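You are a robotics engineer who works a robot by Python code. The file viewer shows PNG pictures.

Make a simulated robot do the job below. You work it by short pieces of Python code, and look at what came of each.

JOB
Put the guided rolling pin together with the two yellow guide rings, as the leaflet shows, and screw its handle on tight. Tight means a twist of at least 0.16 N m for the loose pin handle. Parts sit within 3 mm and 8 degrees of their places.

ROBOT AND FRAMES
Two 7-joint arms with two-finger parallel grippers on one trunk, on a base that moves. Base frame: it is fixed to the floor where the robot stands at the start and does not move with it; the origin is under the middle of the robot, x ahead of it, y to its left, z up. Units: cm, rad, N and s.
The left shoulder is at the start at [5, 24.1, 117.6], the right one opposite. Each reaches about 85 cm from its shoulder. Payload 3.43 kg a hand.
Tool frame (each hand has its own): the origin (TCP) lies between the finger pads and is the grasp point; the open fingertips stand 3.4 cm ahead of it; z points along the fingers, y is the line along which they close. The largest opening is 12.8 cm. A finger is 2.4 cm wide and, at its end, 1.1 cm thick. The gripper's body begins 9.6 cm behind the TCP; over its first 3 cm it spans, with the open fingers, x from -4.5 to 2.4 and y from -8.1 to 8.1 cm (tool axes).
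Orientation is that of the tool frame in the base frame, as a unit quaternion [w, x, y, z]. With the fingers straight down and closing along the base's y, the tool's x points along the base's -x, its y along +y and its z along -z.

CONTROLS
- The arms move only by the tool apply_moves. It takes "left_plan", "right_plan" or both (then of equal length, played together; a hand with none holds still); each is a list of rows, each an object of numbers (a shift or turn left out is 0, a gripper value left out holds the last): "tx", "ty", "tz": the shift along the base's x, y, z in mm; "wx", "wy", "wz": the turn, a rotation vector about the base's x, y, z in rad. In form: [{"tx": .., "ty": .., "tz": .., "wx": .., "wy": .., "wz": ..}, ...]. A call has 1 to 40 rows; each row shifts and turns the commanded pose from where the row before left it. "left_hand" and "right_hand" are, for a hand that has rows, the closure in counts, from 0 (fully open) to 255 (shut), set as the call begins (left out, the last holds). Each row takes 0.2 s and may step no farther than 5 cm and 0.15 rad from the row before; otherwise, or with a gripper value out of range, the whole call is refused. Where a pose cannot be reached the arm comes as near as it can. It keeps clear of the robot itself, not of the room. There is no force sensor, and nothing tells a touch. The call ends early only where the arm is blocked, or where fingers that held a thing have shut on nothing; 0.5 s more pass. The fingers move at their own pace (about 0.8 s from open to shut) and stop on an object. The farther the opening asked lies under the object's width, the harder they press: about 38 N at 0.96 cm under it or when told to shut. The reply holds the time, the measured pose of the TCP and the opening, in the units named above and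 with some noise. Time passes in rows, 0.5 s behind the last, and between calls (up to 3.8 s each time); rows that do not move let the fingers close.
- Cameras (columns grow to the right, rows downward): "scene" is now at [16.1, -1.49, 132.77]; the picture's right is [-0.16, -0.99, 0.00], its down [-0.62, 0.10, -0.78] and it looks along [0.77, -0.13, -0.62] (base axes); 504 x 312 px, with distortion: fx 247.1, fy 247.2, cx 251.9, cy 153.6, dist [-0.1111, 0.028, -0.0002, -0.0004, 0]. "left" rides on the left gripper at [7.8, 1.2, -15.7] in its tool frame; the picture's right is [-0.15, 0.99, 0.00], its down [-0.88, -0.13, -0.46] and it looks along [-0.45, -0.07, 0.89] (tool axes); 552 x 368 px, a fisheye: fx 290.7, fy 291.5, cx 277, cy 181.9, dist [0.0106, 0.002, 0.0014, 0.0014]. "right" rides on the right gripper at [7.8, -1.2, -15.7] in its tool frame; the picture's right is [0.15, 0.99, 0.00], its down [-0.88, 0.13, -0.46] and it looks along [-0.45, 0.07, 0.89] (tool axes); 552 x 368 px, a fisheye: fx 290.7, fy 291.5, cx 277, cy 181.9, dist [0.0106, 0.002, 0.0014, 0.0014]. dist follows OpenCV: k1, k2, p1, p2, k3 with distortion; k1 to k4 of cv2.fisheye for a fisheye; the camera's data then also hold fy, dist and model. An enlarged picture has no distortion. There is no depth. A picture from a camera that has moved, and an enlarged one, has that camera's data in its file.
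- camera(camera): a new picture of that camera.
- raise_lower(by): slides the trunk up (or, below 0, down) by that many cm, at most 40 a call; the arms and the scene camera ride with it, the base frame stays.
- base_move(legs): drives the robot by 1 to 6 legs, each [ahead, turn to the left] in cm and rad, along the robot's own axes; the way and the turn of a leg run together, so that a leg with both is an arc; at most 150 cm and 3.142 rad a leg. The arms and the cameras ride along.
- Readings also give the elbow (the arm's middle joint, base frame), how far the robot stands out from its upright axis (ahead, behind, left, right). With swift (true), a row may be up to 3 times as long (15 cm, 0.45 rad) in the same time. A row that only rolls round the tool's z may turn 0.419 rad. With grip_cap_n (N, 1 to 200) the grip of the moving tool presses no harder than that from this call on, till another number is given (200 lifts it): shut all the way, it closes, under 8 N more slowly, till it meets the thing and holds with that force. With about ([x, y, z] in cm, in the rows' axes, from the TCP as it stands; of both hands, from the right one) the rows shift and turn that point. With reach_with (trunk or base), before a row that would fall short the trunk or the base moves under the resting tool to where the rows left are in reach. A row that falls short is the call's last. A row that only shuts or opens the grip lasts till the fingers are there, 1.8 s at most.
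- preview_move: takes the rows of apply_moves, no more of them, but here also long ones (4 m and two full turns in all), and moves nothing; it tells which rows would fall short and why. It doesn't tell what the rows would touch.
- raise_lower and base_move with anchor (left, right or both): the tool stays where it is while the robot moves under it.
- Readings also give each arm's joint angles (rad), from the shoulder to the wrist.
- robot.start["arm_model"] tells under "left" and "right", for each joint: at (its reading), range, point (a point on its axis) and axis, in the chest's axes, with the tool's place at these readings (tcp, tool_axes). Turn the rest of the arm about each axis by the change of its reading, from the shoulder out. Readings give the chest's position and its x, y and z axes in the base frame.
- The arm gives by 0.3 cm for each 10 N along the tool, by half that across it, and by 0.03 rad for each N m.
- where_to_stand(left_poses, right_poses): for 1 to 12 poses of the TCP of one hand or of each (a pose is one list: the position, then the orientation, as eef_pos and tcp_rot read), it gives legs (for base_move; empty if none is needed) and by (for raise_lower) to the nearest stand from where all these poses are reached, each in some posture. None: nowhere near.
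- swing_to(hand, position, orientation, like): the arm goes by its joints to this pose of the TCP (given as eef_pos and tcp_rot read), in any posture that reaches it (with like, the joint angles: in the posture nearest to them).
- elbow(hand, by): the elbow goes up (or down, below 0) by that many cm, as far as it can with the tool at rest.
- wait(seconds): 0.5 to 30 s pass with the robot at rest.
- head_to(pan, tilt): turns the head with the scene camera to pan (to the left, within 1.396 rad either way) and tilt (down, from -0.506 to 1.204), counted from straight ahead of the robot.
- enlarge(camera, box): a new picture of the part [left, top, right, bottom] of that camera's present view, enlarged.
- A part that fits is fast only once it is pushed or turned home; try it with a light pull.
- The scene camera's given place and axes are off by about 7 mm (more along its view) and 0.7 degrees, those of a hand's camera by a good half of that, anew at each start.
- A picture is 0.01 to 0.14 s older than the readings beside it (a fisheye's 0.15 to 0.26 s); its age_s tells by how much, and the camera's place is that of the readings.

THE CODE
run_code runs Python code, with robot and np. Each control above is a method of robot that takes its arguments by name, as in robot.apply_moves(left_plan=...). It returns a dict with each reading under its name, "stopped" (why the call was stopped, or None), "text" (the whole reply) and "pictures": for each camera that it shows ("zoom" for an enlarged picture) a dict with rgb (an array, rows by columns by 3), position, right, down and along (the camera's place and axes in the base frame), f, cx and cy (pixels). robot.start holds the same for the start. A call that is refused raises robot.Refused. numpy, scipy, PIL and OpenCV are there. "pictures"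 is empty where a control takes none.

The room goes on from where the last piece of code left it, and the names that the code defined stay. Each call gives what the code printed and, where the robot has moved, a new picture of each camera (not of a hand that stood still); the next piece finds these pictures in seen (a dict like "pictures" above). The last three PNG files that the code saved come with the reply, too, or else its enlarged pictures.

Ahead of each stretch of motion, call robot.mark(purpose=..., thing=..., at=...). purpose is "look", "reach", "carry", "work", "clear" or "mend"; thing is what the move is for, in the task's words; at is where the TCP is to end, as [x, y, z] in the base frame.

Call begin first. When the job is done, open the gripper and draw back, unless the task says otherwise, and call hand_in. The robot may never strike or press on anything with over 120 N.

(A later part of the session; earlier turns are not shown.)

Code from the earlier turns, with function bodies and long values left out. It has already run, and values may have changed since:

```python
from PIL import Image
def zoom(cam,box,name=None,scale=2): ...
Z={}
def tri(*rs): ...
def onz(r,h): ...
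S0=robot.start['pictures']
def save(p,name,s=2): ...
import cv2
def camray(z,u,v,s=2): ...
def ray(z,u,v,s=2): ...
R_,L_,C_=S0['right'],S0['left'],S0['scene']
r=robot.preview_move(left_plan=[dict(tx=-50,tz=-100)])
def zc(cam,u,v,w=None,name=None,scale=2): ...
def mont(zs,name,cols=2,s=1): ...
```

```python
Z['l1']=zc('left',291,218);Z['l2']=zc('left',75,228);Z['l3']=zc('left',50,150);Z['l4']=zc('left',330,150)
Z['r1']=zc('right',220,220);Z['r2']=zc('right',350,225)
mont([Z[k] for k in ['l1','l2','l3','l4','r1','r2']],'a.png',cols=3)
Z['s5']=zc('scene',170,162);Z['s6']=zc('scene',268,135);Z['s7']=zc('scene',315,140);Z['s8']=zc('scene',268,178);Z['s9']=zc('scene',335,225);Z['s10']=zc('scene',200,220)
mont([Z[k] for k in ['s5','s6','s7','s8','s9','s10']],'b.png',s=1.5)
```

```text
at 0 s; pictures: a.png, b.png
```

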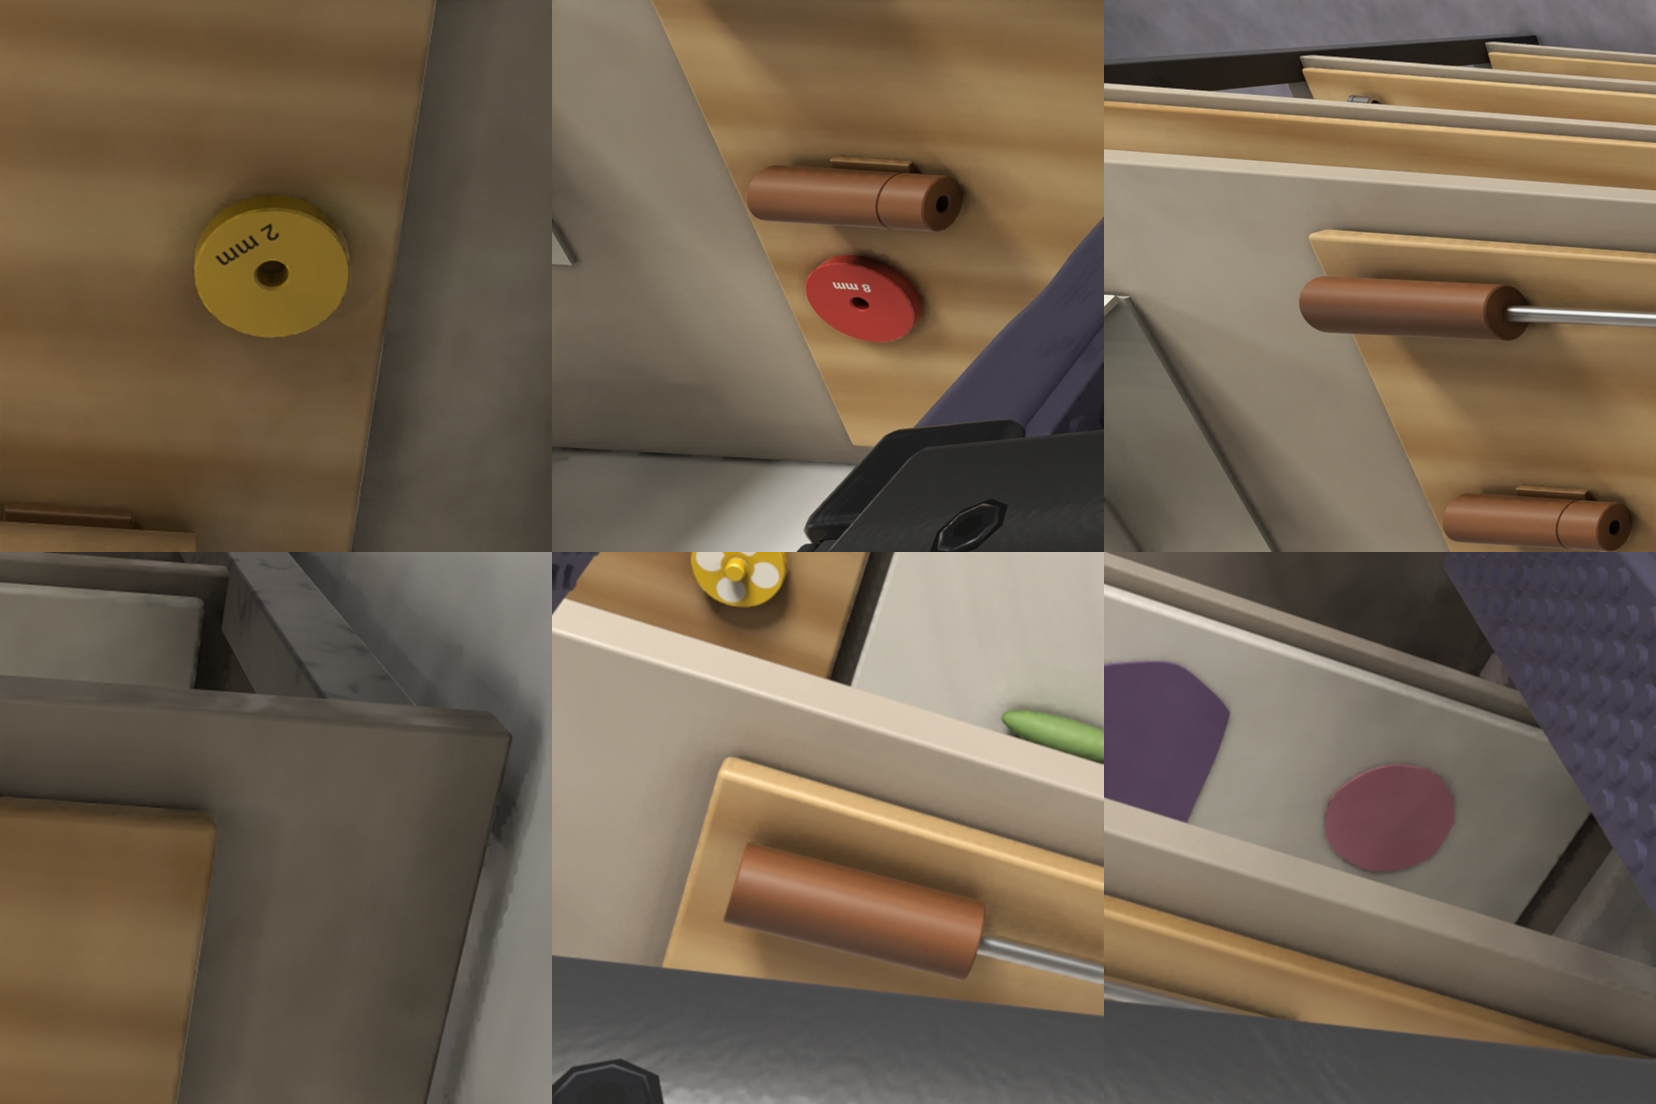

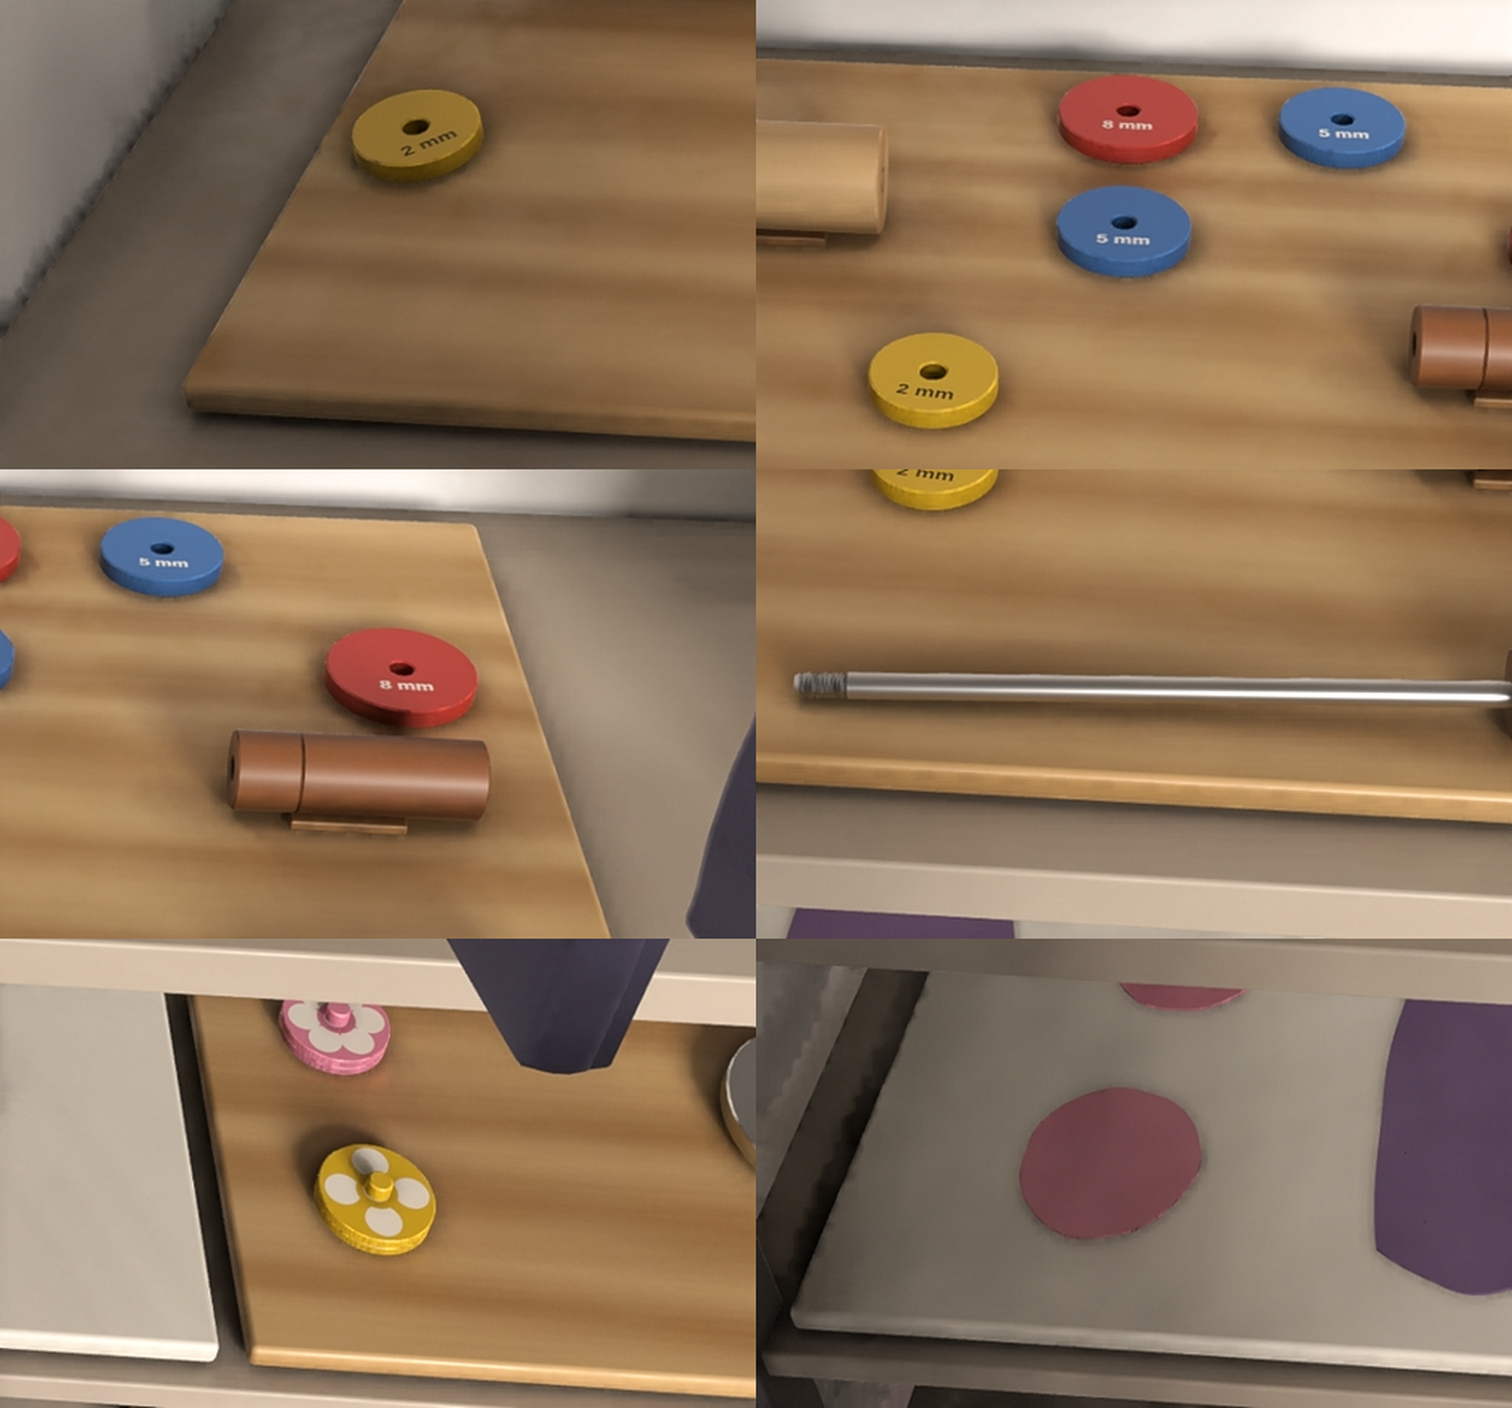

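```python
from scipy.spatial.transform import Rotation as Rot
from scipy.optimize import least_squares
def rv(v): return Rot.from_rotvec(v).as_matrix()
def lg(R): return Rot.from_matrix(R).as_rotvec()
def q2R(q): return Rot.from_quat([q[1],q[2],q[3],q[0]]).as_matrix()
def R2q(R):
    q=Rot.from_matrix(R).as_quat(); return [float(q[3]),float(q[0]),float(q[1]),float(q[2])]
def unit(v): v=np.array(v,float); return v/np.linalg.norm(v)
def camR(z):
    M=np.array([z['right'],z['down'],z['along']],float).T
    U,_,Vt=np.linalg.svd(M); return U@Vt
def mkmount(sg):
    a=0.1470*sg; t=0.4732
    Rz=rv([0,0,a])
    M=Rz@np.array([[0,1,0],[-np.cos(t),0,-np.sin(t)],[-np.sin(t),0,np.cos(t)]]).T
    return np.array([7.8,1.155*sg,-15.68]),M
MOUNT={'left':mkmount(1),'right':mkmount(-1)}
def toolpose(z,hand):
    p,M=MOUNT[hand]; R=camR(z)@M.T
    return np.array(z['position'],float)-R@p,R
ST=[]
def station(r=None):
    s={'r':r}
    for c in ['scene','left','right']:
        s[c]=robot.camera(camera=c)['pictures'][c]; s[c]['cam']=c; s[c]['st']=len(ST)
    s['L']=toolpose(s['left'],'left'); s['R']=toolpose(s['right'],'right')
    ST.append(s); return s
s=station(robot.start)
for h,k in (('left','L'),('right','R')):
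    print(s[k][0]-robot.start[h+'_eef_pos'], lg(s[k][1]@q2R(robot.start[h+'_tcp_rot']).T))
for k in Z:
    Z[k]['st']=0
for k,c in dict(a='scene',b='scene',c='right',d='scene',e='left',f='left').items(): Z[k]['cam']=c
_zc=zc
def zc(cam,u,v,w=None,name=None,scale=2):
    z=_zc(cam,u,v,w,name,scale); z['st']=len(ST)-1; return z
OBS=[]
def ob(z,pid,u,v,s=1,sig=1.5):
    # pid: name (world point) | ('L'/'R', name) unknown tool point | ('pad',hand,sx,sy,width)
    c=camray(z,u,v,s)
    OBS.append(dict(cam=z['cam'],st=z['st'],p=np.array(z['position'],float),R=camR(z),d=unit(c),pid=pid,sig=sig/(z['f']*np.linalg.norm(c))))
W0=12.8
ob(Z['lf1'],('pad','L',1,-1,W0),315,186);ob(Z['lf1'],('pad','L',-1,-1,W0),362.5,349)
ob(Z['lf2'],('pad','L',1,1,W0),198,201);ob(Z['lf2'],('pad','L',-1,1,W0),193,364)
ob(Z['rf1'],('pad','R',1,-1,W0),343,202);ob(Z['rf1'],('pad','R',-1,-1,W0),344,366)
ob(Z['rf2'],('pad','R',1,1,W0),231,192);ob(Z['rf2'],('pad','R',-1,1,W0),179,351)
ob(Z['s1'],('pad','L',1,1,W0),415,335,1.5);ob(Z['s1'],('pad','L',-1,1,W0),448,283,1.5);ob(Z['s2'],('pad','L',1,-1,W0),385,332,1.5)
ob(Z['s3'],('pad','R',1,1,W0),412,358.5,1.5);ob(Z['s4'],('pad','R',1,-1,W0),417,360.5,1.5);ob(Z['s4'],('pad','R',-1,-1,W0),280,240.5,1.5)
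ob(Z['l1'],'y1',271,273.5);ob(Z['s5'],'y1',416.5,126.5,1.5)
ob(Z['l2'],'r2',859-552,302.5);ob(Z['s7'],'r2',401.5,669-469.5,1.5)
ob(Z['l2'],'hole',942-552,203.5);ob(Z['s7'],'hole',233,769-469.5,1.5)
ob(Z['l2'],'BR',853-552,445,sig=3);ob(Z['s7'],'BR',475,524-469.5,1.5,sig=3)
ob(Z['l4'],'FL',216,824-552,sig=4);ob(Z['s5'],'FL',182,385,1.5,sig=4)
ob(Z['l3'],'FR',1308-1104,236,sig=3);ob(Z['r1'],'FR',719-552,771-552,sig=3)
ob(Z['l3'],'rodbase',1511-1104,313.5,sig=2);ob(Z['r1'],'rodbase',978-552,944-552,sig=4);ob(Z['d'],'rodbase',675,326,2,sig=2)
ob(Z['lf1'],'tip',192,189,sig=2);ob(Z['s8'],'tip',795-756,683-469.5,1.5,sig=2)
ob(Z['rf1'],'knob',409,1022-552);ob(Z['s9'],'knob',381,1180-939,1.5)
ob(Z['r2'],'pink',1389.5-1104,818-552,sig=3);ob(Z['s10'],'pink',1110-756,1162-939,1.5,sig=3)
ob(Z['r2'],'purp',1230-1104,712-552,sig=2);ob(Z['s10'],'purp',1376-756,1249-939,1.5,sig=2)
ob(Z['s6'],'y2',933-756,371,1.5);ob(Z['s6'],'r1',1128-756,111,1.5);ob(Z['s6'],'b1',1123.5-756,222.5,1.5);ob(Z['s6'],'b2',1342-756,119.5,1.5)
PTS={'y1':[80,13.7,85.3],'r2':[81,-35,85.3],'hole':[74.5,-26,86],'BR':[91,-42,84.5],'FL':[68,19.5,84.5],'FR':[55.5,-33,84.5],'rodbase':[61,-24.6,86],'tip':[65.5,-3,85],'knob':[60,-35,60],'pink':[72,12,60],'purp':[63,0,60],'y2':[77,-9.5,85.3],'r1':[93,-19,85.3],'b1':[85,-18,85.3],'b2':[91,-28,85.3]}
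CAL={c:np.zeros(6) for c in ['scene','left','right']}
PAD=np.array([1.2,0,3.4]); STN={}
def BA(sp=0.02,sr=0.0003,verbose=True):
    global PAD,STN
    names=list(PTS); cams=['scene','left','right']
    sts=sorted({(o['st'],o['cam']) for o in OBS})
    def unpack(x):
        cal={c:x[6*i:6*i+6] for i,c in enumerate(cams)}; pad=x[18:21]
        pts={n:x[21+3*i:24+3*i] for i,n in enumerate(names)}; k=21+3*len(names)
        stn={s:x[k+6*i:k+6*i+6] for i,s in enumerate(sts)}
        return cal,pad,pts,stn
    def res(x):
        cal,pad,pts,stn=unpack(x); out=[]
        E={s:(cal[s[1]][:3]+stn[s][:3],rv(cal[s[1]][3:]+stn[s][3:])) for s in sts}
        for o in OBS:
            e,Re=E[(o['st'],o['cam'])]; pid=o['pid']
            if isinstance(pid,str): X=pts[pid]
            elif pid[0]=='pad':
                p,R=ST[o['st']][pid[1]]; X=p+R@np.array([pid[2]*pad[0],pid[3]*(pid[4]/2+pad[1]),pad[2]])
            else:
                p,R=ST[o['st']][pid[0]]; X=p+R@pts[pid]
            c=Re.T@(o['R'].T@(X-o['p'])-e)
            out.append((c/np.sqrt(c@c)-o['d'])/o['sig'])
        for c in cams:
            k=1 if c=='scene' else 0.55
            out.append(cal[c]/(k*np.array([.5,.5,.9,.009,.009,.009])))
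        out.append((pad-[1.2,0,3.4])/0.07)
        zs=np.array([pts[n][2] for n in ['y1','y2','r1','r2','b1','b2']]); out.append((zs-zs.mean())/0.01)
        zs=np.array([pts[n][2] for n in ['BR','FL','FR']]); out.append((zs-zs.mean())/0.03)
        for s in sts: out.append(stn[s]/np.array([sp]*3+[sr]*3))
        return np.concatenate(out)
    x0=np.concatenate([CAL[c] for c in cams]+[PAD]+[np.array(PTS[n],float) for n in names]+[STN.get(s,np.zeros(6)) for s in sts])
    sol=least_squares(res,x0,method='lm')
    cal,PAD,pts,STN=unpack(sol.x); CAL.update(cal); PTS.update(pts)
    sd=np.sqrt(np.diag(np.linalg.pinv(sol.jac.T@sol.jac))); sc,_,spn,_=unpack(sd)
    print('cost',2*sol.cost,'nobs',len(OBS),'pad',PAD)
    for c in cams: print(c,cal[c][:3],np.degrees(cal[c][3:]),'sd',sc[c][:3],np.degrees(sc[c][3:]))
    if verbose:
        for n in names: print(n,pts[n],spn[n])
    rr=np.linalg.norm(sol.fun[:3*len(OBS)].reshape(-1,3),axis=1)
    print('big',[(i,o['st'],o['cam'],o['pid'],round(r,1)) for i,(o,r) in enumerate(zip(OBS,rr)) if r>2])
BA()
```

```text
[ 0.103 -0.134 -0.041] [ 0.002 -0.    -0.001]
[-0.048  0.072 -0.029] [0.001 0.    0.   ]
cost 32.22640710301581 nobs 41 pad [1.169 0.056 3.374]
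scene [-0.095  0.179  0.986] [-0.12  -0.459 -0.715] sd [0.094 0.097 0.064] [0.133 0.103 0.067]
left [-0.6   -0.031  0.855] [-0.029 -0.441 -0.348] sd [0.076 0.08  0.096] [0.208 0.191 0.079]
right [-0.234  0.228  0.554] [-0.175 -0.217  0.09 ] sd [0.077 0.059 0.098] [0.127 0.189 0.085]
y1 [78.674 13.366 85.958] [0.27  0.079 0.273]
r2 [ 79.599 -33.256  85.958] [0.275 0.206 0.273]
hole [ 73.688 -24.828  86.612] [0.233 0.157 0.268]
BR [ 90.69  -40.742  85.077] [0.41  0.315 0.291]
FL [67.353 19.474 85.079] [0.213 0.135 0.29 ]
FR [ 55.861 -33.108  85.077] [0.19  0.176 0.289]
rodbase [ 60.759 -23.697  86.567] [0.174 0.14  0.255]
tip [65.024 -3.021 85.819] [0.159 0.083 0.231]
knob [ 61.943 -38.639  58.967] [0.542 0.418 0.949]
pink [73.684 10.226 57.143] [0.892 0.352 1.254]
purp [67.883 -0.602 57.097] [0.633 0.156 0.998]
y2 [75.373 -8.53  85.958] [0.302 0.099 0.273]
r1 [ 90.992 -18.376  85.958] [0.384 0.15  0.273]
b1 [ 83.256 -16.665  85.958] [0.342 0.134 0.273]
b2 [ 89.177 -26.665  85.958] [0.377 0.184 0.273]
big []
at 0 s; pictures: none, as the robot has not moved
```

```python
def campose(z):
    e=CAL[z['cam']]; R=camR(z)
    return np.array(z['position'],float)+R@e[:3], R@rv(e[3:])
def ray(z,u,v,s=1):
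    p,R=campose(z); return p,unit(R@camray(z,u,v,s))
def proj(z,X,s=1):
    p,R=campose(z); c=(np.atleast_2d(X)-p)@R
    K=np.array([[z['f'],0,z['cx']],[0,z.get('fy',z['f']),z['cy']],[0,0,1.]])
    m=z.get('model')
    if m=='fisheye': uv=cv2.fisheye.projectPoints(c[None].astype(float),np.zeros(3),np.zeros(3),K,np.array(z['dist'],float))[0][0]
    elif m=='radial': uv=cv2.projectPoints(c.astype(float),np.zeros(3),np.zeros(3),K,np.array(z['dist'],float))[0][:,0]
    else: uv=c[:,:2]/c[:,2:]*z['f']+[z['cx'],z['cy']]
    return (uv+0.5)*s-0.5
d=PTS['FL']-PTS['FR']; TH=-np.arctan2(d[0],d[1]); d2=PTS['BR']-PTS['FR']; print(TH,np.arctan2(d2[1],d2[0]),np.linalg.norm(d),np.linalg.norm(d2))
RS=rv([0,0,TH]); U,V,UP=RS.T
def sh(p): return RS.T@np.array(p)
def ws(*p): return RS@np.array(p,float).ravel()
for n in PTS: print(n,sh(PTS[n]))
zt=PTS['y1'][2]
print('ring dia',np.linalg.norm(onz(ray(Z['l1'],194,273),zt)-onz(ray(Z['l1'],349,273),zt)),'hole',np.linalg.norm(onz(ray(Z['l1'],254,273),zt)-onz(ray(Z['l1'],288.5,273),zt)))
def width(z,a,b,h,s=1):
    r1=ray(z,*a,s);r2=ray(z,*b,s); m=(r1[0],unit(r1[1]+r2[1])); X=onz(m,h)
    return sh(X),np.linalg.norm(X-m[0])*np.linalg.norm(r1[1]-r2[1])
print('barrel L',width(Z['a'],(280,122),(279,242),87.5,2),'R',width(Z['a'],(811,143),(806,264),87.5,2))
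print('loose',width(Z['b'],(553,369),(550,470),86.65,2),width(Z['b'],(863,381),(858,480),86.65,2))
print('fixed',width(Z['d'],(678,288),(678,367),86.6,2),width(Z['d'],(930,290),(930,369),86.9,2))
print('rod',width(Z['lf1'],(100,171),(100,201.5),85.8))
```

```text
-0.21516194043869968 -0.2157624659570736 53.82354720229902 35.65554752819837
y1 [74.007 29.855 85.958]
r2 [ 84.864 -15.494  85.958]
hole [77.29  -8.522 86.612]
BR [ 97.298 -20.439  85.077]
FL [61.642 33.406 85.079]
FR [ 61.642 -20.418  85.077]
rodbase [ 64.417 -10.178  86.567]
tip [64.17  10.932 85.819]
knob [ 68.765 -24.523  58.967]
pink [69.802 25.722 57.143]
purp [66.446 13.906 57.097]
y2 [75.456  7.759 85.958]
r1 [92.818  1.475 85.958]
b1 [84.894  1.495 85.958]
b2 [92.814 -7.011 85.958]
ring dia 4.371623310893987 hole 0.9730413369781639
barrel L (array([84.734, 28.316, 87.5  ]), np.float64(4.004104345317614)) R (array([84.755, 10.483, 87.5  ]), np.float64(3.999778073112201))
loose (array([77.098, -8.627, 86.65 ]), np.float64(2.7845490724706052)) (array([ 77.224, -17.059,  86.65 ]), np.float64(2.7195409765328695))
fixed (array([ 64.301, -10.398,  86.6  ]), np.float64(2.7115975054486525)) (array([ 64.515, -18.925,  86.9  ]), np.float64(2.693562606263032))
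rod (array([64.293,  8.403, 85.8  ]), np.float64(0.8331102707357159))
at 0 s; pictures: none, as the robot has not moved
```

```python
AM=robot.start['arm_model']
def rod_(k,a):
    K=np.array([[0,-k[2],k[1]],[k[2],0,-k[0]],[-k[1],k[0],0]]); return np.eye(3)+np.sin(a)*K+(1-np.cos(a))*K@K
def fk(hand,q):
    m=AM[hand]; R=np.eye(3); t=np.zeros(3); P=[];A=[]
    for i in range(7):
        p=np.array(m['point'][i]);a=unit(m['axis'][i])
        P.append(R@p+t);A.append(R@a)
        Ri=rod_(a,q[i]-m['at'][i]); t=t+R@(p-Ri@p); R=R@Ri
    return R@np.array(m['tcp'])+t, R@np.array(m['tool_axes']).T, np.array(P),np.array(A)
RD=np.diag([-1.,1,-1])
def ori(psi,th,roll=0):
    return RS@rv([0,0,np.radians(psi)])@rv([0,-np.radians(th),0])@RD@rv([0,0,np.radians(roll)])
def ikstep(hand,q,p,R,it=6,k=0.05):
    rg=np.array(AM[hand]['range']);mid=rg.mean(1);hw=(rg[:,1]-rg[:,0])/2
    for i in range(it):
        x,Rx,P,A=fk(hand,q); e=np.r_[(p-x)/30,lg(R@Rx.T)]
        J=np.r_[np.cross(A,x-P).T/30,A.T]
        Ji=J.T@np.linalg.inv(J@J.T+1e-3*np.eye(6))
        g=-((q-mid)/hw)**7*k*(i<it-2)
        q=np.clip(q+Ji@e+(np.eye(7)-Ji@J)@g,rg[:,0],rg[:,1])
    x,Rx,P,A=fk(hand,q)
    return q,np.linalg.norm(p-x)+30*np.linalg.norm(lg(R@Rx.T)),P
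def sim(hand,q,base,seq,k=0.05):
    cp=ws(base[0],base[1],base[3]);cR=rv([0,0,TH+base[2]])
    q=np.array(q,float); x,Rx,_,_=fk(hand,q)
    for name,ps,R in seq:
        p=cR.T@(ws(*ps)-cp);R=cR.T@R; w=lg(R@Rx.T); n=int(max(np.linalg.norm(p-x)/3,np.linalg.norm(w)/0.12,2)); em=0;vm=-99
        for i in range(1,n+1):
            q,e,P=ikstep(hand,q,x+(p-x)*i/n,rv(w*i/n)@Rx,k=k); em=max(em,e); vm=max(vm,sh(cp+cR@P[3])[1])
        x,Rx=p,R
        print('%-8s'%name,np.round(q,2),'err %.2f max %.2f'%(e,em),'elbow',np.round(sh(cp+cR@P[3])),'wrist',np.round(sh(cp+cR@P[5])),'maxv %.0f'%vm)
    return q
def trial(base,A,k=0.05):
    u,v,zb=A; tip=zb+29.8
    print('base',base,'A',A)
    sim('right',robot.start['right_joint angles'],base,[('pre',(64.4,-13,100),ori(-90,0)),('pick',(64.4,-13,89),ori(-90,0)),('lift',(66,-13,97),ori(-90,0)),('hold',(u,v,zb+6),ori(60,90,180))],k)
    sim('left',robot.start['left_joint angles'],base,[('y2',(74,7.8,88),ori(0,30)),('up',(74,12,tip+5),ori(-20,30)),('y2top',(u,v+1,tip+5),ori(-45,30)),('y2bot',(u,v+1,zb+12),ori(-45,30)),
      ('bar',(85,21,89),ori(-90,0)),('barup',(80,15,105),ori(-90,20)),('bartop',(u,v,tip+8),ori(-60,90)),('barbot',(u,v,zb+16.5),ori(-60,90)),
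      ('y1',(73,29,88),ori(30,30)),('y1up',(73,20,tip),ori(0,30)),('y1top',(u,v+1,tip+5),ori(-45,30)),('hd',(77.2,-13,89),ori(-90,0)),('hdup',(77.2,-13,tip+5),ori(-90,30)),('hdtop',(u,v,tip+6),ori(-10,90)),('turn',(u,v,tip+4),ori(-100,90)),('ax',(u,v,tip+7),ori(-100,0))],k)
trial((27,-10,0,121),(74,0,87))
```

```text
base (27, -10, 0, 121) A (74, 0, 87)
pre      [ 1.87  0.33 -1.8   1.9  -1.34  1.36 -0.06] err 0.00 max 0.00 elbow [ 61. -42. 129.] wrist [ 64. -13. 124.] maxv -42
pick     [ 1.68  0.28 -1.96  1.86 -1.58  1.2  -0.01] err 0.00 max 0.00 elbow [ 62. -41. 123.] wrist [ 64. -13. 113.] maxv -41
lift     [ 1.8   0.32 -1.83  1.85 -1.41  1.33 -0.09] err 0.00 max 0.00 elbow [ 61. -42. 127.] wrist [ 66. -13. 121.] maxv -42
hold     [ 0.48  0.44 -1.12  1.69 -2.73 -0.04  0.21] err 0.00 max 0.00 elbow [ 46. -46.  96.] wrist [ 62. -20.  93.] maxv -44
y2       [ 1.72  0.72 -2.2   2.12  0.77 -1.06  1.72] err 0.00 max 0.00 elbow [ 56.  33. 123.] wrist [ 62.   8. 108.] maxv 33
up       [ 2.28  1.   -1.7   1.95  1.8  -1.43  0.63] err 0.00 max 0.00 elbow [ 46.  39. 133.] wrist [ 63.  16. 142.] maxv 40
y2top    [ 2.16  0.78 -1.61  1.84  1.92 -1.32  0.33] err 0.00 max 0.00 elbow [ 51.  35. 134.] wrist [ 66.   9. 142.] maxv 38
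y2bot    [ 1.76  0.86 -1.84  2.09  1.35 -0.93  0.53] err 0.00 max 0.00 elbow [ 53.  36. 125.] wrist [ 66.   9. 119.] maxv 36
bar      [ 1.56  0.65 -1.86  1.1   1.7  -1.31 -1.14] err 0.00 max 0.00 elbow [ 58.  31. 120.] wrist [ 85.  21. 113.] maxv 37
barup    [ 1.74  0.87 -1.64  1.4   1.97 -1.47 -1.04] err 0.00 max 0.00 elbow [ 53.  37. 125.] wrist [ 80.  23. 127.] maxv 37
bartop   [ 1.47  1.27 -1.32  2.21  2.3  -0.18 -0.65] err 0.00 max 0.00 elbow [ 43.  43. 120.] wrist [ 62.  20. 125.] maxv 43
barbot   [ 0.26  0.96 -0.59  2.03  2.37 -0.34 -1.43] err 0.00 max 0.00 elbow [ 38.  39. 103.] wrist [ 62.  20. 103.] maxv 43
y1       [ 1.47  1.35 -1.87  2.48  2.86  1.45 -1.37] err 53.14 max 53.14 elbow [ 41.  44. 120.] wrist [ 54.  18. 112.] maxv 45
y1up     [ 1.26  0.27  0.42  2.51  2.86  2.01 -3.  ] err 78.99 max 78.99 elbow [ 61.  23. 114.] wrist [ 43.  25. 138.] maxv 45
y1top    [ 1.25 -0.04  0.57  2.51  2.86  2.01 -3.  ] err 96.96 max 96.96 elbow [ 62.  14. 113.] wrist [ 46.  25. 135.] maxv 23
hd       [ 0.66 -0.07 -0.62  1.73  2.86  1.98 -3.  ] err 58.86 max 94.17 elbow [52. 11. 98.] wrist [ 69.  -6. 116.] maxv 12
hdup     [ 0.94 -0.34  0.49  2.51  2.86  2.01 -3.  ] err 107.85 max 107.85 elbow [ 57.   5. 105.] wrist [ 52.  21. 130.] maxv 11
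hdtop    [ 0.47 -0.01 -0.52  2.51  2.85  1.48 -2.89] err 3.36 max 98.56 elbow [48. 13. 94.] wrist [ 52.   4. 122.] maxv 13
turn     [ 1.61  0.14 -2.4   2.51 -2.84  2.01 -0.78] err 81.60 max 141.25 elbow [ 63.  17. 121.] wrist [ 42.   1. 106.] maxv 18
ax       [ 2.82 -0.1  -2.57  1.31 -2.86 -1.54 -1.44] err 31.21 max 31.21 elbow [ 43.  10. 150.] wrist [ 69.  -6. 150.] maxv 33
at 0 s; pictures: none, as the robot has not moved
```

```python
C_,L_,R_=ST[0]['scene'],ST[0]['left'],ST[0]['right']
a,e=tri(ray(C_,1401,283,3),ray(Z['c'],310,790,2));print(sh(a),e)
b,e=tri(ray(C_,1438,346,3),ray(Z['c'],314,606,2));print(sh(b),e)
c,e=tri(ray(Z['s3'],637,570-469.5,1.5),ray(Z['l3'],12,296));print(sh(c),e)
n=unit(np.cross(V,a-c))
for px in [(0,895),(290,940),(255,112)]:
    p,d=ray(Z['c'],*px,2); print(sh(p+d*((c-p)@n)/(d@n)))
print('wall',[sh(onz(r,0)) for r in (ray(R_,1213,175,3),ray(R_,1088,445,3),ray(L_,957,0,3),ray(L_,936,230,3))])
print('shelf corner',sh(onz(ray(Z['l4'],512,738-552),83.9)),sh(onz(ray(C_,1085,358,3),83.9)))
def trial(base,A,k=0.05):
    u,v,zb=A; tip=zb+29.8
    print('base',base,'A',A)
    sim('right',robot.start['right_joint angles'],base,[('pre',(64.4,-13,100),ori(-90,0)),('pick',(64.4,-13,89),ori(-90,0)),('lift',(66,-13,97),ori(-90,0)),('hold',(u,v,zb+6),ori(50,90,180))],k)
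    sim('left',robot.start['left_joint angles'],base,[('y1',(73,29,88),ori(30,30)),('y1up',(70,10,tip),ori(-10,30)),('y1top',(u,v+1,tip+5),ori(-60,30)),('y1bot',(u,v+1,zb+12),ori(-60,30)),
      ('bar',(85,21,89),ori(-90,0)),('barup',(80,15,105),ori(-90,20)),('bartop',(u,v,tip+8),ori(-80,90)),('barbot',(u,v,zb+16.5),ori(-80,90)),
      ('y2',(75,8.8,88),ori(-60,30)),('y2top',(u,v+1,tip+5),ori(-60,30)),
      ('hd',(77.2,-13,89),ori(-90,0)),('hdup',(77.2,-13,tip+5),ori(-90,30)),('hdtop',(u,v,tip+6),ori(-45,90)),('turn',(u,v,tip+4),ori(-150,90)),('ax',(u,v,tip+7),ori(-100,0))],k)
trial((26,-21,0,121),(65,-21,87))
```

```text
[ 79.256 -52.589 106.318] [0.252, 0.252]
[ 76.026 -56.767 101.618] [0.028, 0.028]
[ 65.92  -32.854  84.293] [0.036, 0.036]
[ 81.747 -58.447 110.433]
[ 81.66  -49.702 110.288]
[ 66.29  -74.596  84.903]
wall [array([10.296, 39.386,  0.   ]), array([58.875, 39.767,  0.   ]), array([26.832, 40.623,  0.   ]), array([60.052, 40.693,  0.   ])]
shelf corner [59.096 41.013 83.9  ] [101.044 -35.103  83.9  ]
base (26, -21, 0, 121) A (65, -21, 87)
pre      [ 1.87 -0.03 -1.8   1.55 -1.26  1.35 -0.06] err 0.00 max 0.00 elbow [ 61. -42. 130.] wrist [ 64. -13. 124.] maxv -42
pick     [ 1.67 -0.08 -1.95  1.51 -1.44  1.19 -0.03] err 0.00 max 0.00 elbow [ 62. -41. 123.] wrist [ 64. -13. 113.] maxv -41
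lift     [ 1.79 -0.04 -1.82  1.49 -1.33  1.33 -0.1 ] err 0.00 max 0.00 elbow [ 61. -42. 127.] wrist [ 66. -13. 121.] maxv -42
hold     [-0.09  0.6  -0.75  2.08 -2.77  0.01 -0.01] err 0.00 max 4.36 elbow [ 30. -62.  95.] wrist [ 50. -39.  93.] maxv -45
y1       [ 1.67  1.42 -2.09  1.86  0.91 -0.93  1.27] err 0.00 max 0.00 elbow [ 37.  34. 121.] wrist [ 63.  23. 108.] maxv 34
y1up     [ 2.08  1.31 -1.54  2.13  1.64 -1.53  0.67] err 0.00 max 0.00 elbow [ 40.  33. 126.] wrist [ 58.  12. 137.] maxv 34
y1top    [ 2.06  0.59 -1.39  1.95  1.92 -1.33  0.42] err 0.00 max 0.00 elbow [ 54.  19. 134.] wrist [ 59. -10. 142.] maxv 32
y1bot    [ 1.67  0.64 -1.73  2.21  1.28 -1.    0.63] err 0.00 max 0.00 elbow [ 57.  20. 123.] wrist [ 59. -10. 119.] maxv 20
bar      [ 1.49  0.72 -1.76  0.82  1.69 -1.36 -1.47] err 0.00 max 0.00 elbow [ 56.  22. 119.] wrist [ 85.  21. 113.] maxv 27
barup    [ 1.7   0.95 -1.58  1.16  1.94 -1.61 -1.34] err 0.00 max 0.00 elbow [ 50.  27. 124.] wrist [ 80.  23. 127.] maxv 27
bartop   [ 1.38  1.03 -1.21  2.24  2.38 -0.29 -0.74] err 0.00 max 0.00 elbow [ 48.  29. 118.] wrist [ 61.   2. 125.] maxv 31
barbot   [ 0.48  0.86 -0.89  2.07  2.32 -0.46 -1.41] err 0.00 max 0.00 elbow [ 42.  26. 103.] wrist [ 61.   2. 103.] maxv 29
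y2       [ 0.91  1.19 -1.14  1.71  1.64 -0.99 -0.68] err 0.00 max 0.00 elbow [ 42.  31. 114.] wrist [ 69.  19. 108.] maxv 32
y2top    [ 1.77  0.5  -1.05  1.95  1.74 -1.6   0.49] err 0.00 max 0.00 elbow [ 58.  16. 128.] wrist [ 59. -10. 142.] maxv 31
hd       [ 1.41  0.35 -1.6   1.38  1.44 -1.46 -0.53] err 0.00 max 0.00 elbow [ 60.  12. 116.] wrist [ 77. -13. 113.] maxv 17
hdup     [ 1.79  0.52 -1.21  1.3   1.99 -1.66 -0.64] err 0.00 max 0.00 elbow [ 58.  17. 128.] wrist [ 77.  -1. 142.] maxv 17
hdtop    [ 1.2   0.82 -1.12  2.51  0.22 -1.03  1.21] err 10.98 max 10.98 elbow [ 52.  24. 114.] wrist [ 52.  -4. 123.] maxv 28
turn     [ 1.74  0.22 -1.95  0.97  0.27  1.92  1.38] err 0.00 max 6.94 elbow [ 61.   8. 125.] wrist [ 85.  -9. 121.] maxv 30
ax       [ 2.6   0.07 -2.09  1.39 -0.5   1.52  2.39] err 0.00 max 0.00 elbow [ 48.   4. 147.] wrist [ 65. -21. 147.] maxv 12
at 0 s; pictures: none, as the robot has not moved
```

```python
robot.mark(purpose='reach',thing='rolling pin parts on the board',at=[float(x) for x in ws(57.8,-45,116.3)])
r=robot.base_move(legs=[[0,-1.4],[17.6,0],[14.6,1.185],[9,0]])
print(r['text'])
print(sh(list(r['robot x, y, heading'][:2])+[0]), r['robot x, y, heading'][2]-TH)
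```

```text
time_s: 9.1
left_eef_pos: [81.95, -28.73, 110.49]
left_tcp_rot: [0.0, 0.115, 0.993, 0.0]
left_grip_width: 12.81
left_joint angles: [2.023, 0.223, -1.958, 0.84, 2.079, -1.669, 0.557]
left_elbow: [59.87, -8.93, 130.12]
right_eef_pos: [46.05, -57.2, 116.14]
right_tcp_rot: [0.0, 0.117, 0.993, -0.001]
right_grip_width: 12.83
right_joint angles: [1.943, 0.883, -1.171, 2.087, -0.976, 2.011, -1.751]
right_elbow: [33.91, -81.19, 126.0]
trunk travel left (down, up): [-34.7, 5.4]
robot x, y, heading: [21.13, -29.62, -0.233]
stands out: [63.8, 28.0, 36.4, 53.6]
chest position: [20.9, -29.72, 117.52]
chest axes: [[0.973, -0.2306, 0.0003], [0.2306, 0.973, 0.0], [-0.0003, 0.0001, 1.0]]
head pan, tilt: [-0.161, 0.675]
[ 26.967 -24.426   0.   ] -0.01783805956130033
at 9 s; pictures: scene, right, left
```

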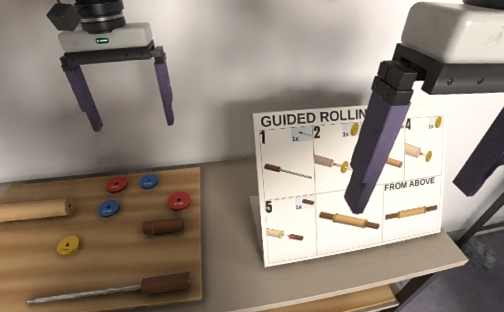

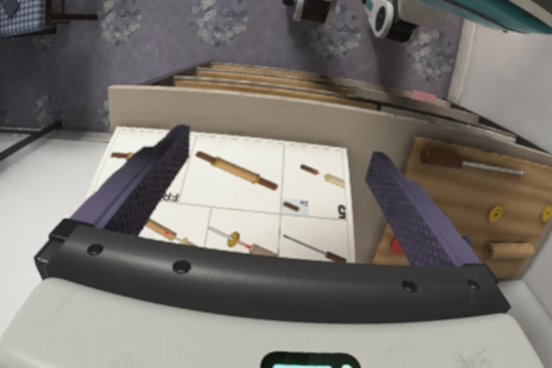

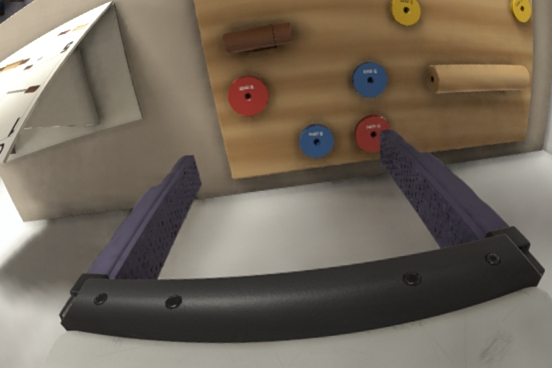

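```python
s=station(r)
for h,k in (('left','L'),('right','R')):
    print(s[k][0]-r[h+'_eef_pos'], lg(s[k][1]@q2R(r[h+'_tcp_rot']).T))
zc('scene',310,155,130,'a.png');zc('scene',315,225,130,'b.png');zc('scene',410,165,150,'c.png');pass
```

```text
[-0.003 -0.016  0.115] [-0.001 -0.     0.   ]
[ 0.236 -0.028  0.04 ] [ 0.002 -0.003  0.002]
at 9 s; pictures: a.png, b.png, c.png
```

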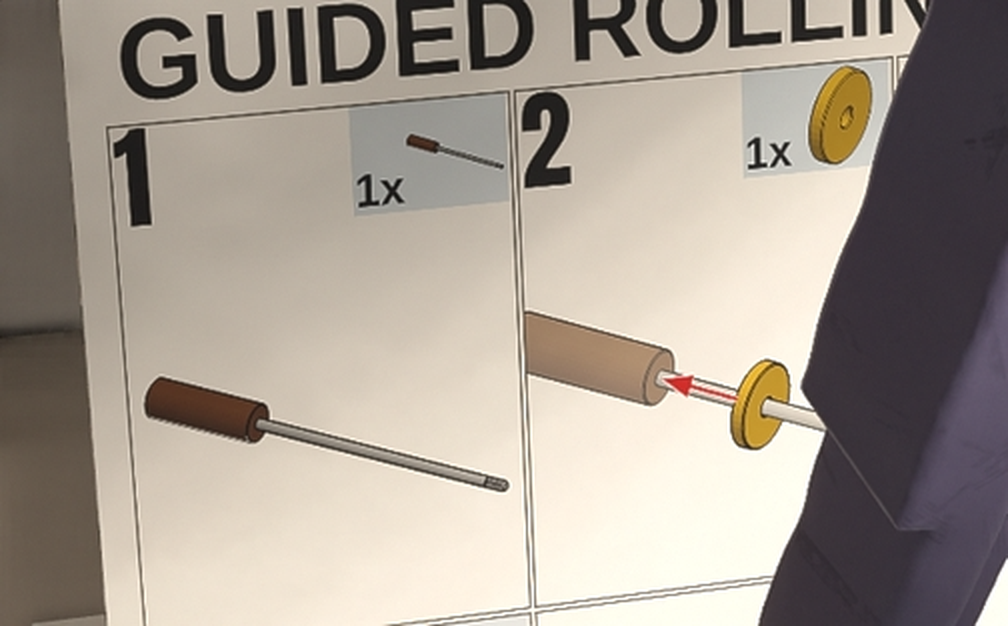

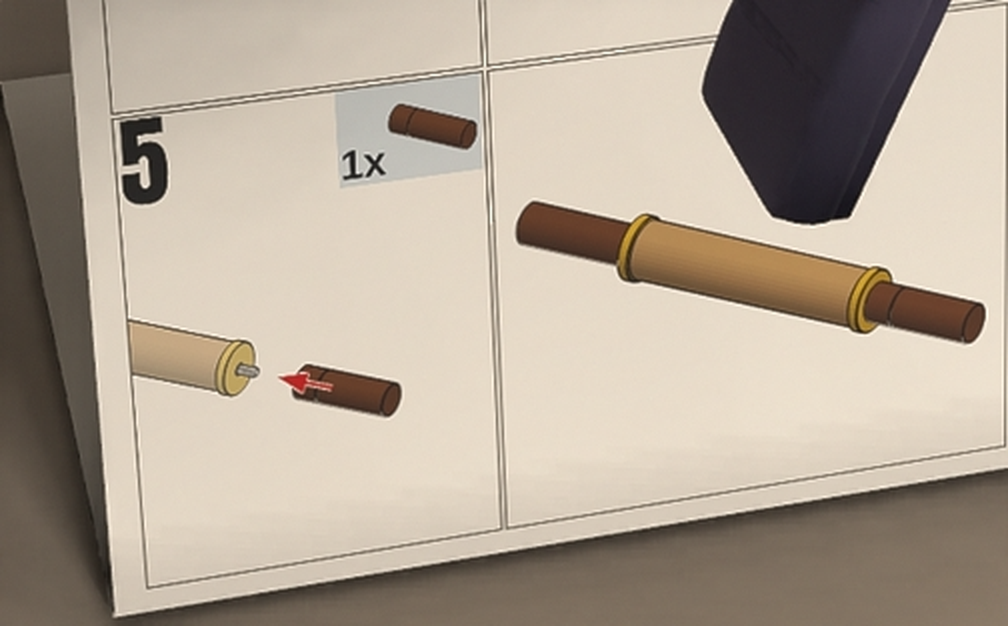

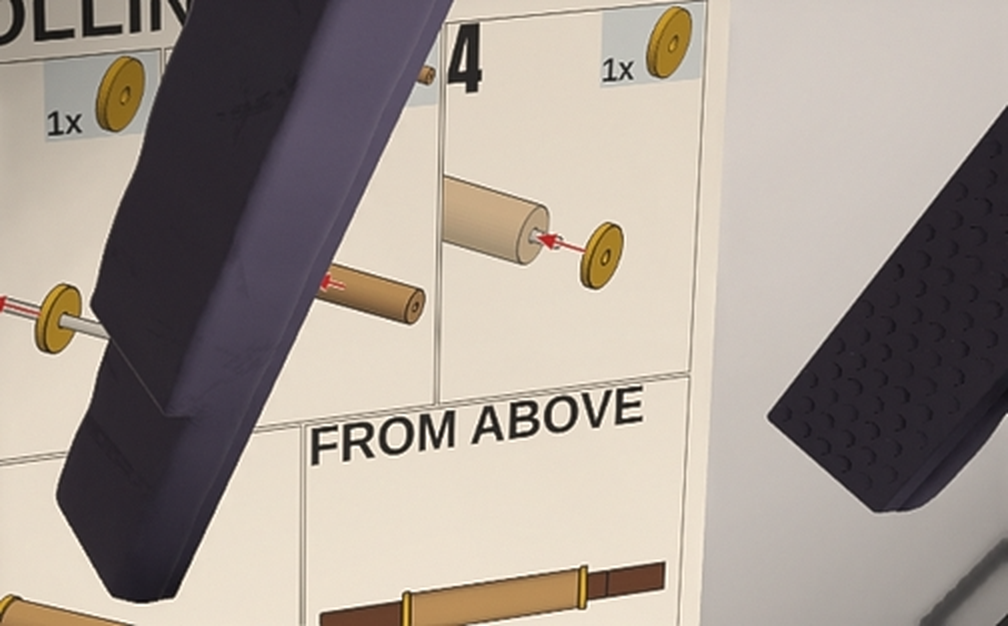

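```python
from scipy import ndimage as ndi
from scipy.optimize import minimize
def zat(cam,X,w=None):
    uv=proj(ST[-1][cam],X)[0]; return zc(cam,uv[0],uv[1],w)
def visible(cam,X,m=6):
    z=ST[-1][cam]; p,R=campose(z)
    if ((np.array(X)-p)@R)[2]<=0: return False
    uv=proj(z,X)[0]; H,W=z['rgb'].shape[:2]; return m<uv[0]<W-m and m<uv[1]<H-m
def samp(im,uv):
    return np.stack([ndi.map_coordinates(im[...,c],[uv[:,1],uv[:,0]],order=1,mode='nearest') for c in range(3)],1)
def circ(c,n,r,N=72):
    n=unit(n);a=unit(np.cross(n,[0.31,0.57,0.2]));b=np.cross(n,a);t=np.linspace(0,2*np.pi,N,endpoint=False)
    return np.array(c)+r*(np.outer(np.cos(t),a)+np.outer(np.sin(t),b))
def edgescore(z,im,P,d=1.2):
    uv=proj(z,P); t=np.roll(uv,-1,0)-np.roll(uv,1,0); t/=np.linalg.norm(t,axis=1)[:,None]+1e-9; n=t[:,::-1]*[1,-1]
    return np.sqrt(np.linalg.norm(samp(im,uv+d*n)-samp(im,uv-d*n),axis=1)+1).mean()
def fitring(z,X,n=(0,0,1),rh=0.485,ro=None,rng=0.9):
    im=ndi.gaussian_filter(z['rgb'].astype(float),(0.8,0.8,0)); n=unit(n);a=unit(np.cross(n,[0.31,0.57,0.2]));b=np.cross(n,a)
    def f(x):
        c=X+a*x[0]+b*x[1]; s=edgescore(z,im,circ(c,n,rh))
        if ro: s+=edgescore(z,im,circ(c,n,ro*(1+(x[2] if len(x)>2 else 0))))
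        return -s
    g=np.arange(-rng,rng+1e-6,0.05); best=min(((f((i,j)),i,j) for i in g for j in g))
    x0=np.array([best[1],best[2],0.]); sol=minimize(f,x0,method='Nelder-Mead',options=dict(initial_simplex=np.r_[[x0],x0+np.diag([.03,.03,.01])],xatol=1e-3))
    c=X+a*sol.x[0]+b*sol.x[1]
    return c,proj(z,c)[0],-sol.fun,sol.x[2]
def overlay(z,curves,col=(0,255,0)):
    im=z['rgb'].copy()
    for P in curves:
        for u,v in proj(z,P):
            if 0<=u<im.shape[1]-1 and 0<=v<im.shape[0]-1: im[int(round(v)),int(round(u))]=col
    return {'rgb':im}
RO={'y':2.2,'b':2.5,'r':2.8}
def ringobs(lst):
    out=[];vis=[]
    for cam,n in lst:
        z=zat(cam,PTS[n]); c,uv,sc,k=fitring(z,PTS[n],ro=RO[n[0]])
        print(cam,n,c-PTS[n],round(sc,2),round(k,3)); out.append((z,n,uv)); vis.append(overlay(z,[circ(c,UP,0.485,24),circ(c,UP,RO[n[0]]*(1+k))]))
    return out,vis
oo,vis=ringobs([('left',n) for n in ['y1','y2','r1','r2','b1','b2']]+[('scene',n) for n in ['y2','r1','r2','b1','b2']]+[('right','y2')])
mont(vis[:6],'a.png',3);mont(vis[6:],'b.png',3)
Z['1a']=zat('left',ws(77.2,-12.8,86.6));Z['1b']=zat('right',ws(64.3,-13,86.6));Z['1c']=zat('right',PTS['tip']);Z['1d']=zat('left',ws(84.7,12,87.2));Z['1e']=zat('scene',ws(64.3,-13,86.6));Z['1f']=zat('scene',PTS['tip'])
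mont([Z['1'+k] for k in 'abcdef'],'c.png',3)
```

```text
left y1 [0.057 0.244 0.   ] 17.11 0.004
left y2 [0.13  0.141 0.   ] 13.71 0.003
left r1 [0.398 0.09  0.   ] 10.35 -0.01
left r2 [ 0.269 -0.011  0.   ] 10.42 -0.011
left b1 [0.242 0.104 0.   ] 12.24 0.001
left b2 [0.35  0.061 0.   ] 11.39 0.002
scene y2 [0.25  0.166 0.   ] 16.42 0.004
scene r1 [0.398 0.084 0.   ] 14.95 -0.005
scene r2 [0.287 0.049 0.   ] 13.89 -0.003
scene b1 [0.321 0.095 0.   ] 15.19 -0.0
scene b2 [0.35 0.03 0.  ] 15.17 -0.004
right y2 [ 0.056 -0.141  0.   ] 15.41 -0.002
at 9 s; pictures: a.png, b.png, c.png
```

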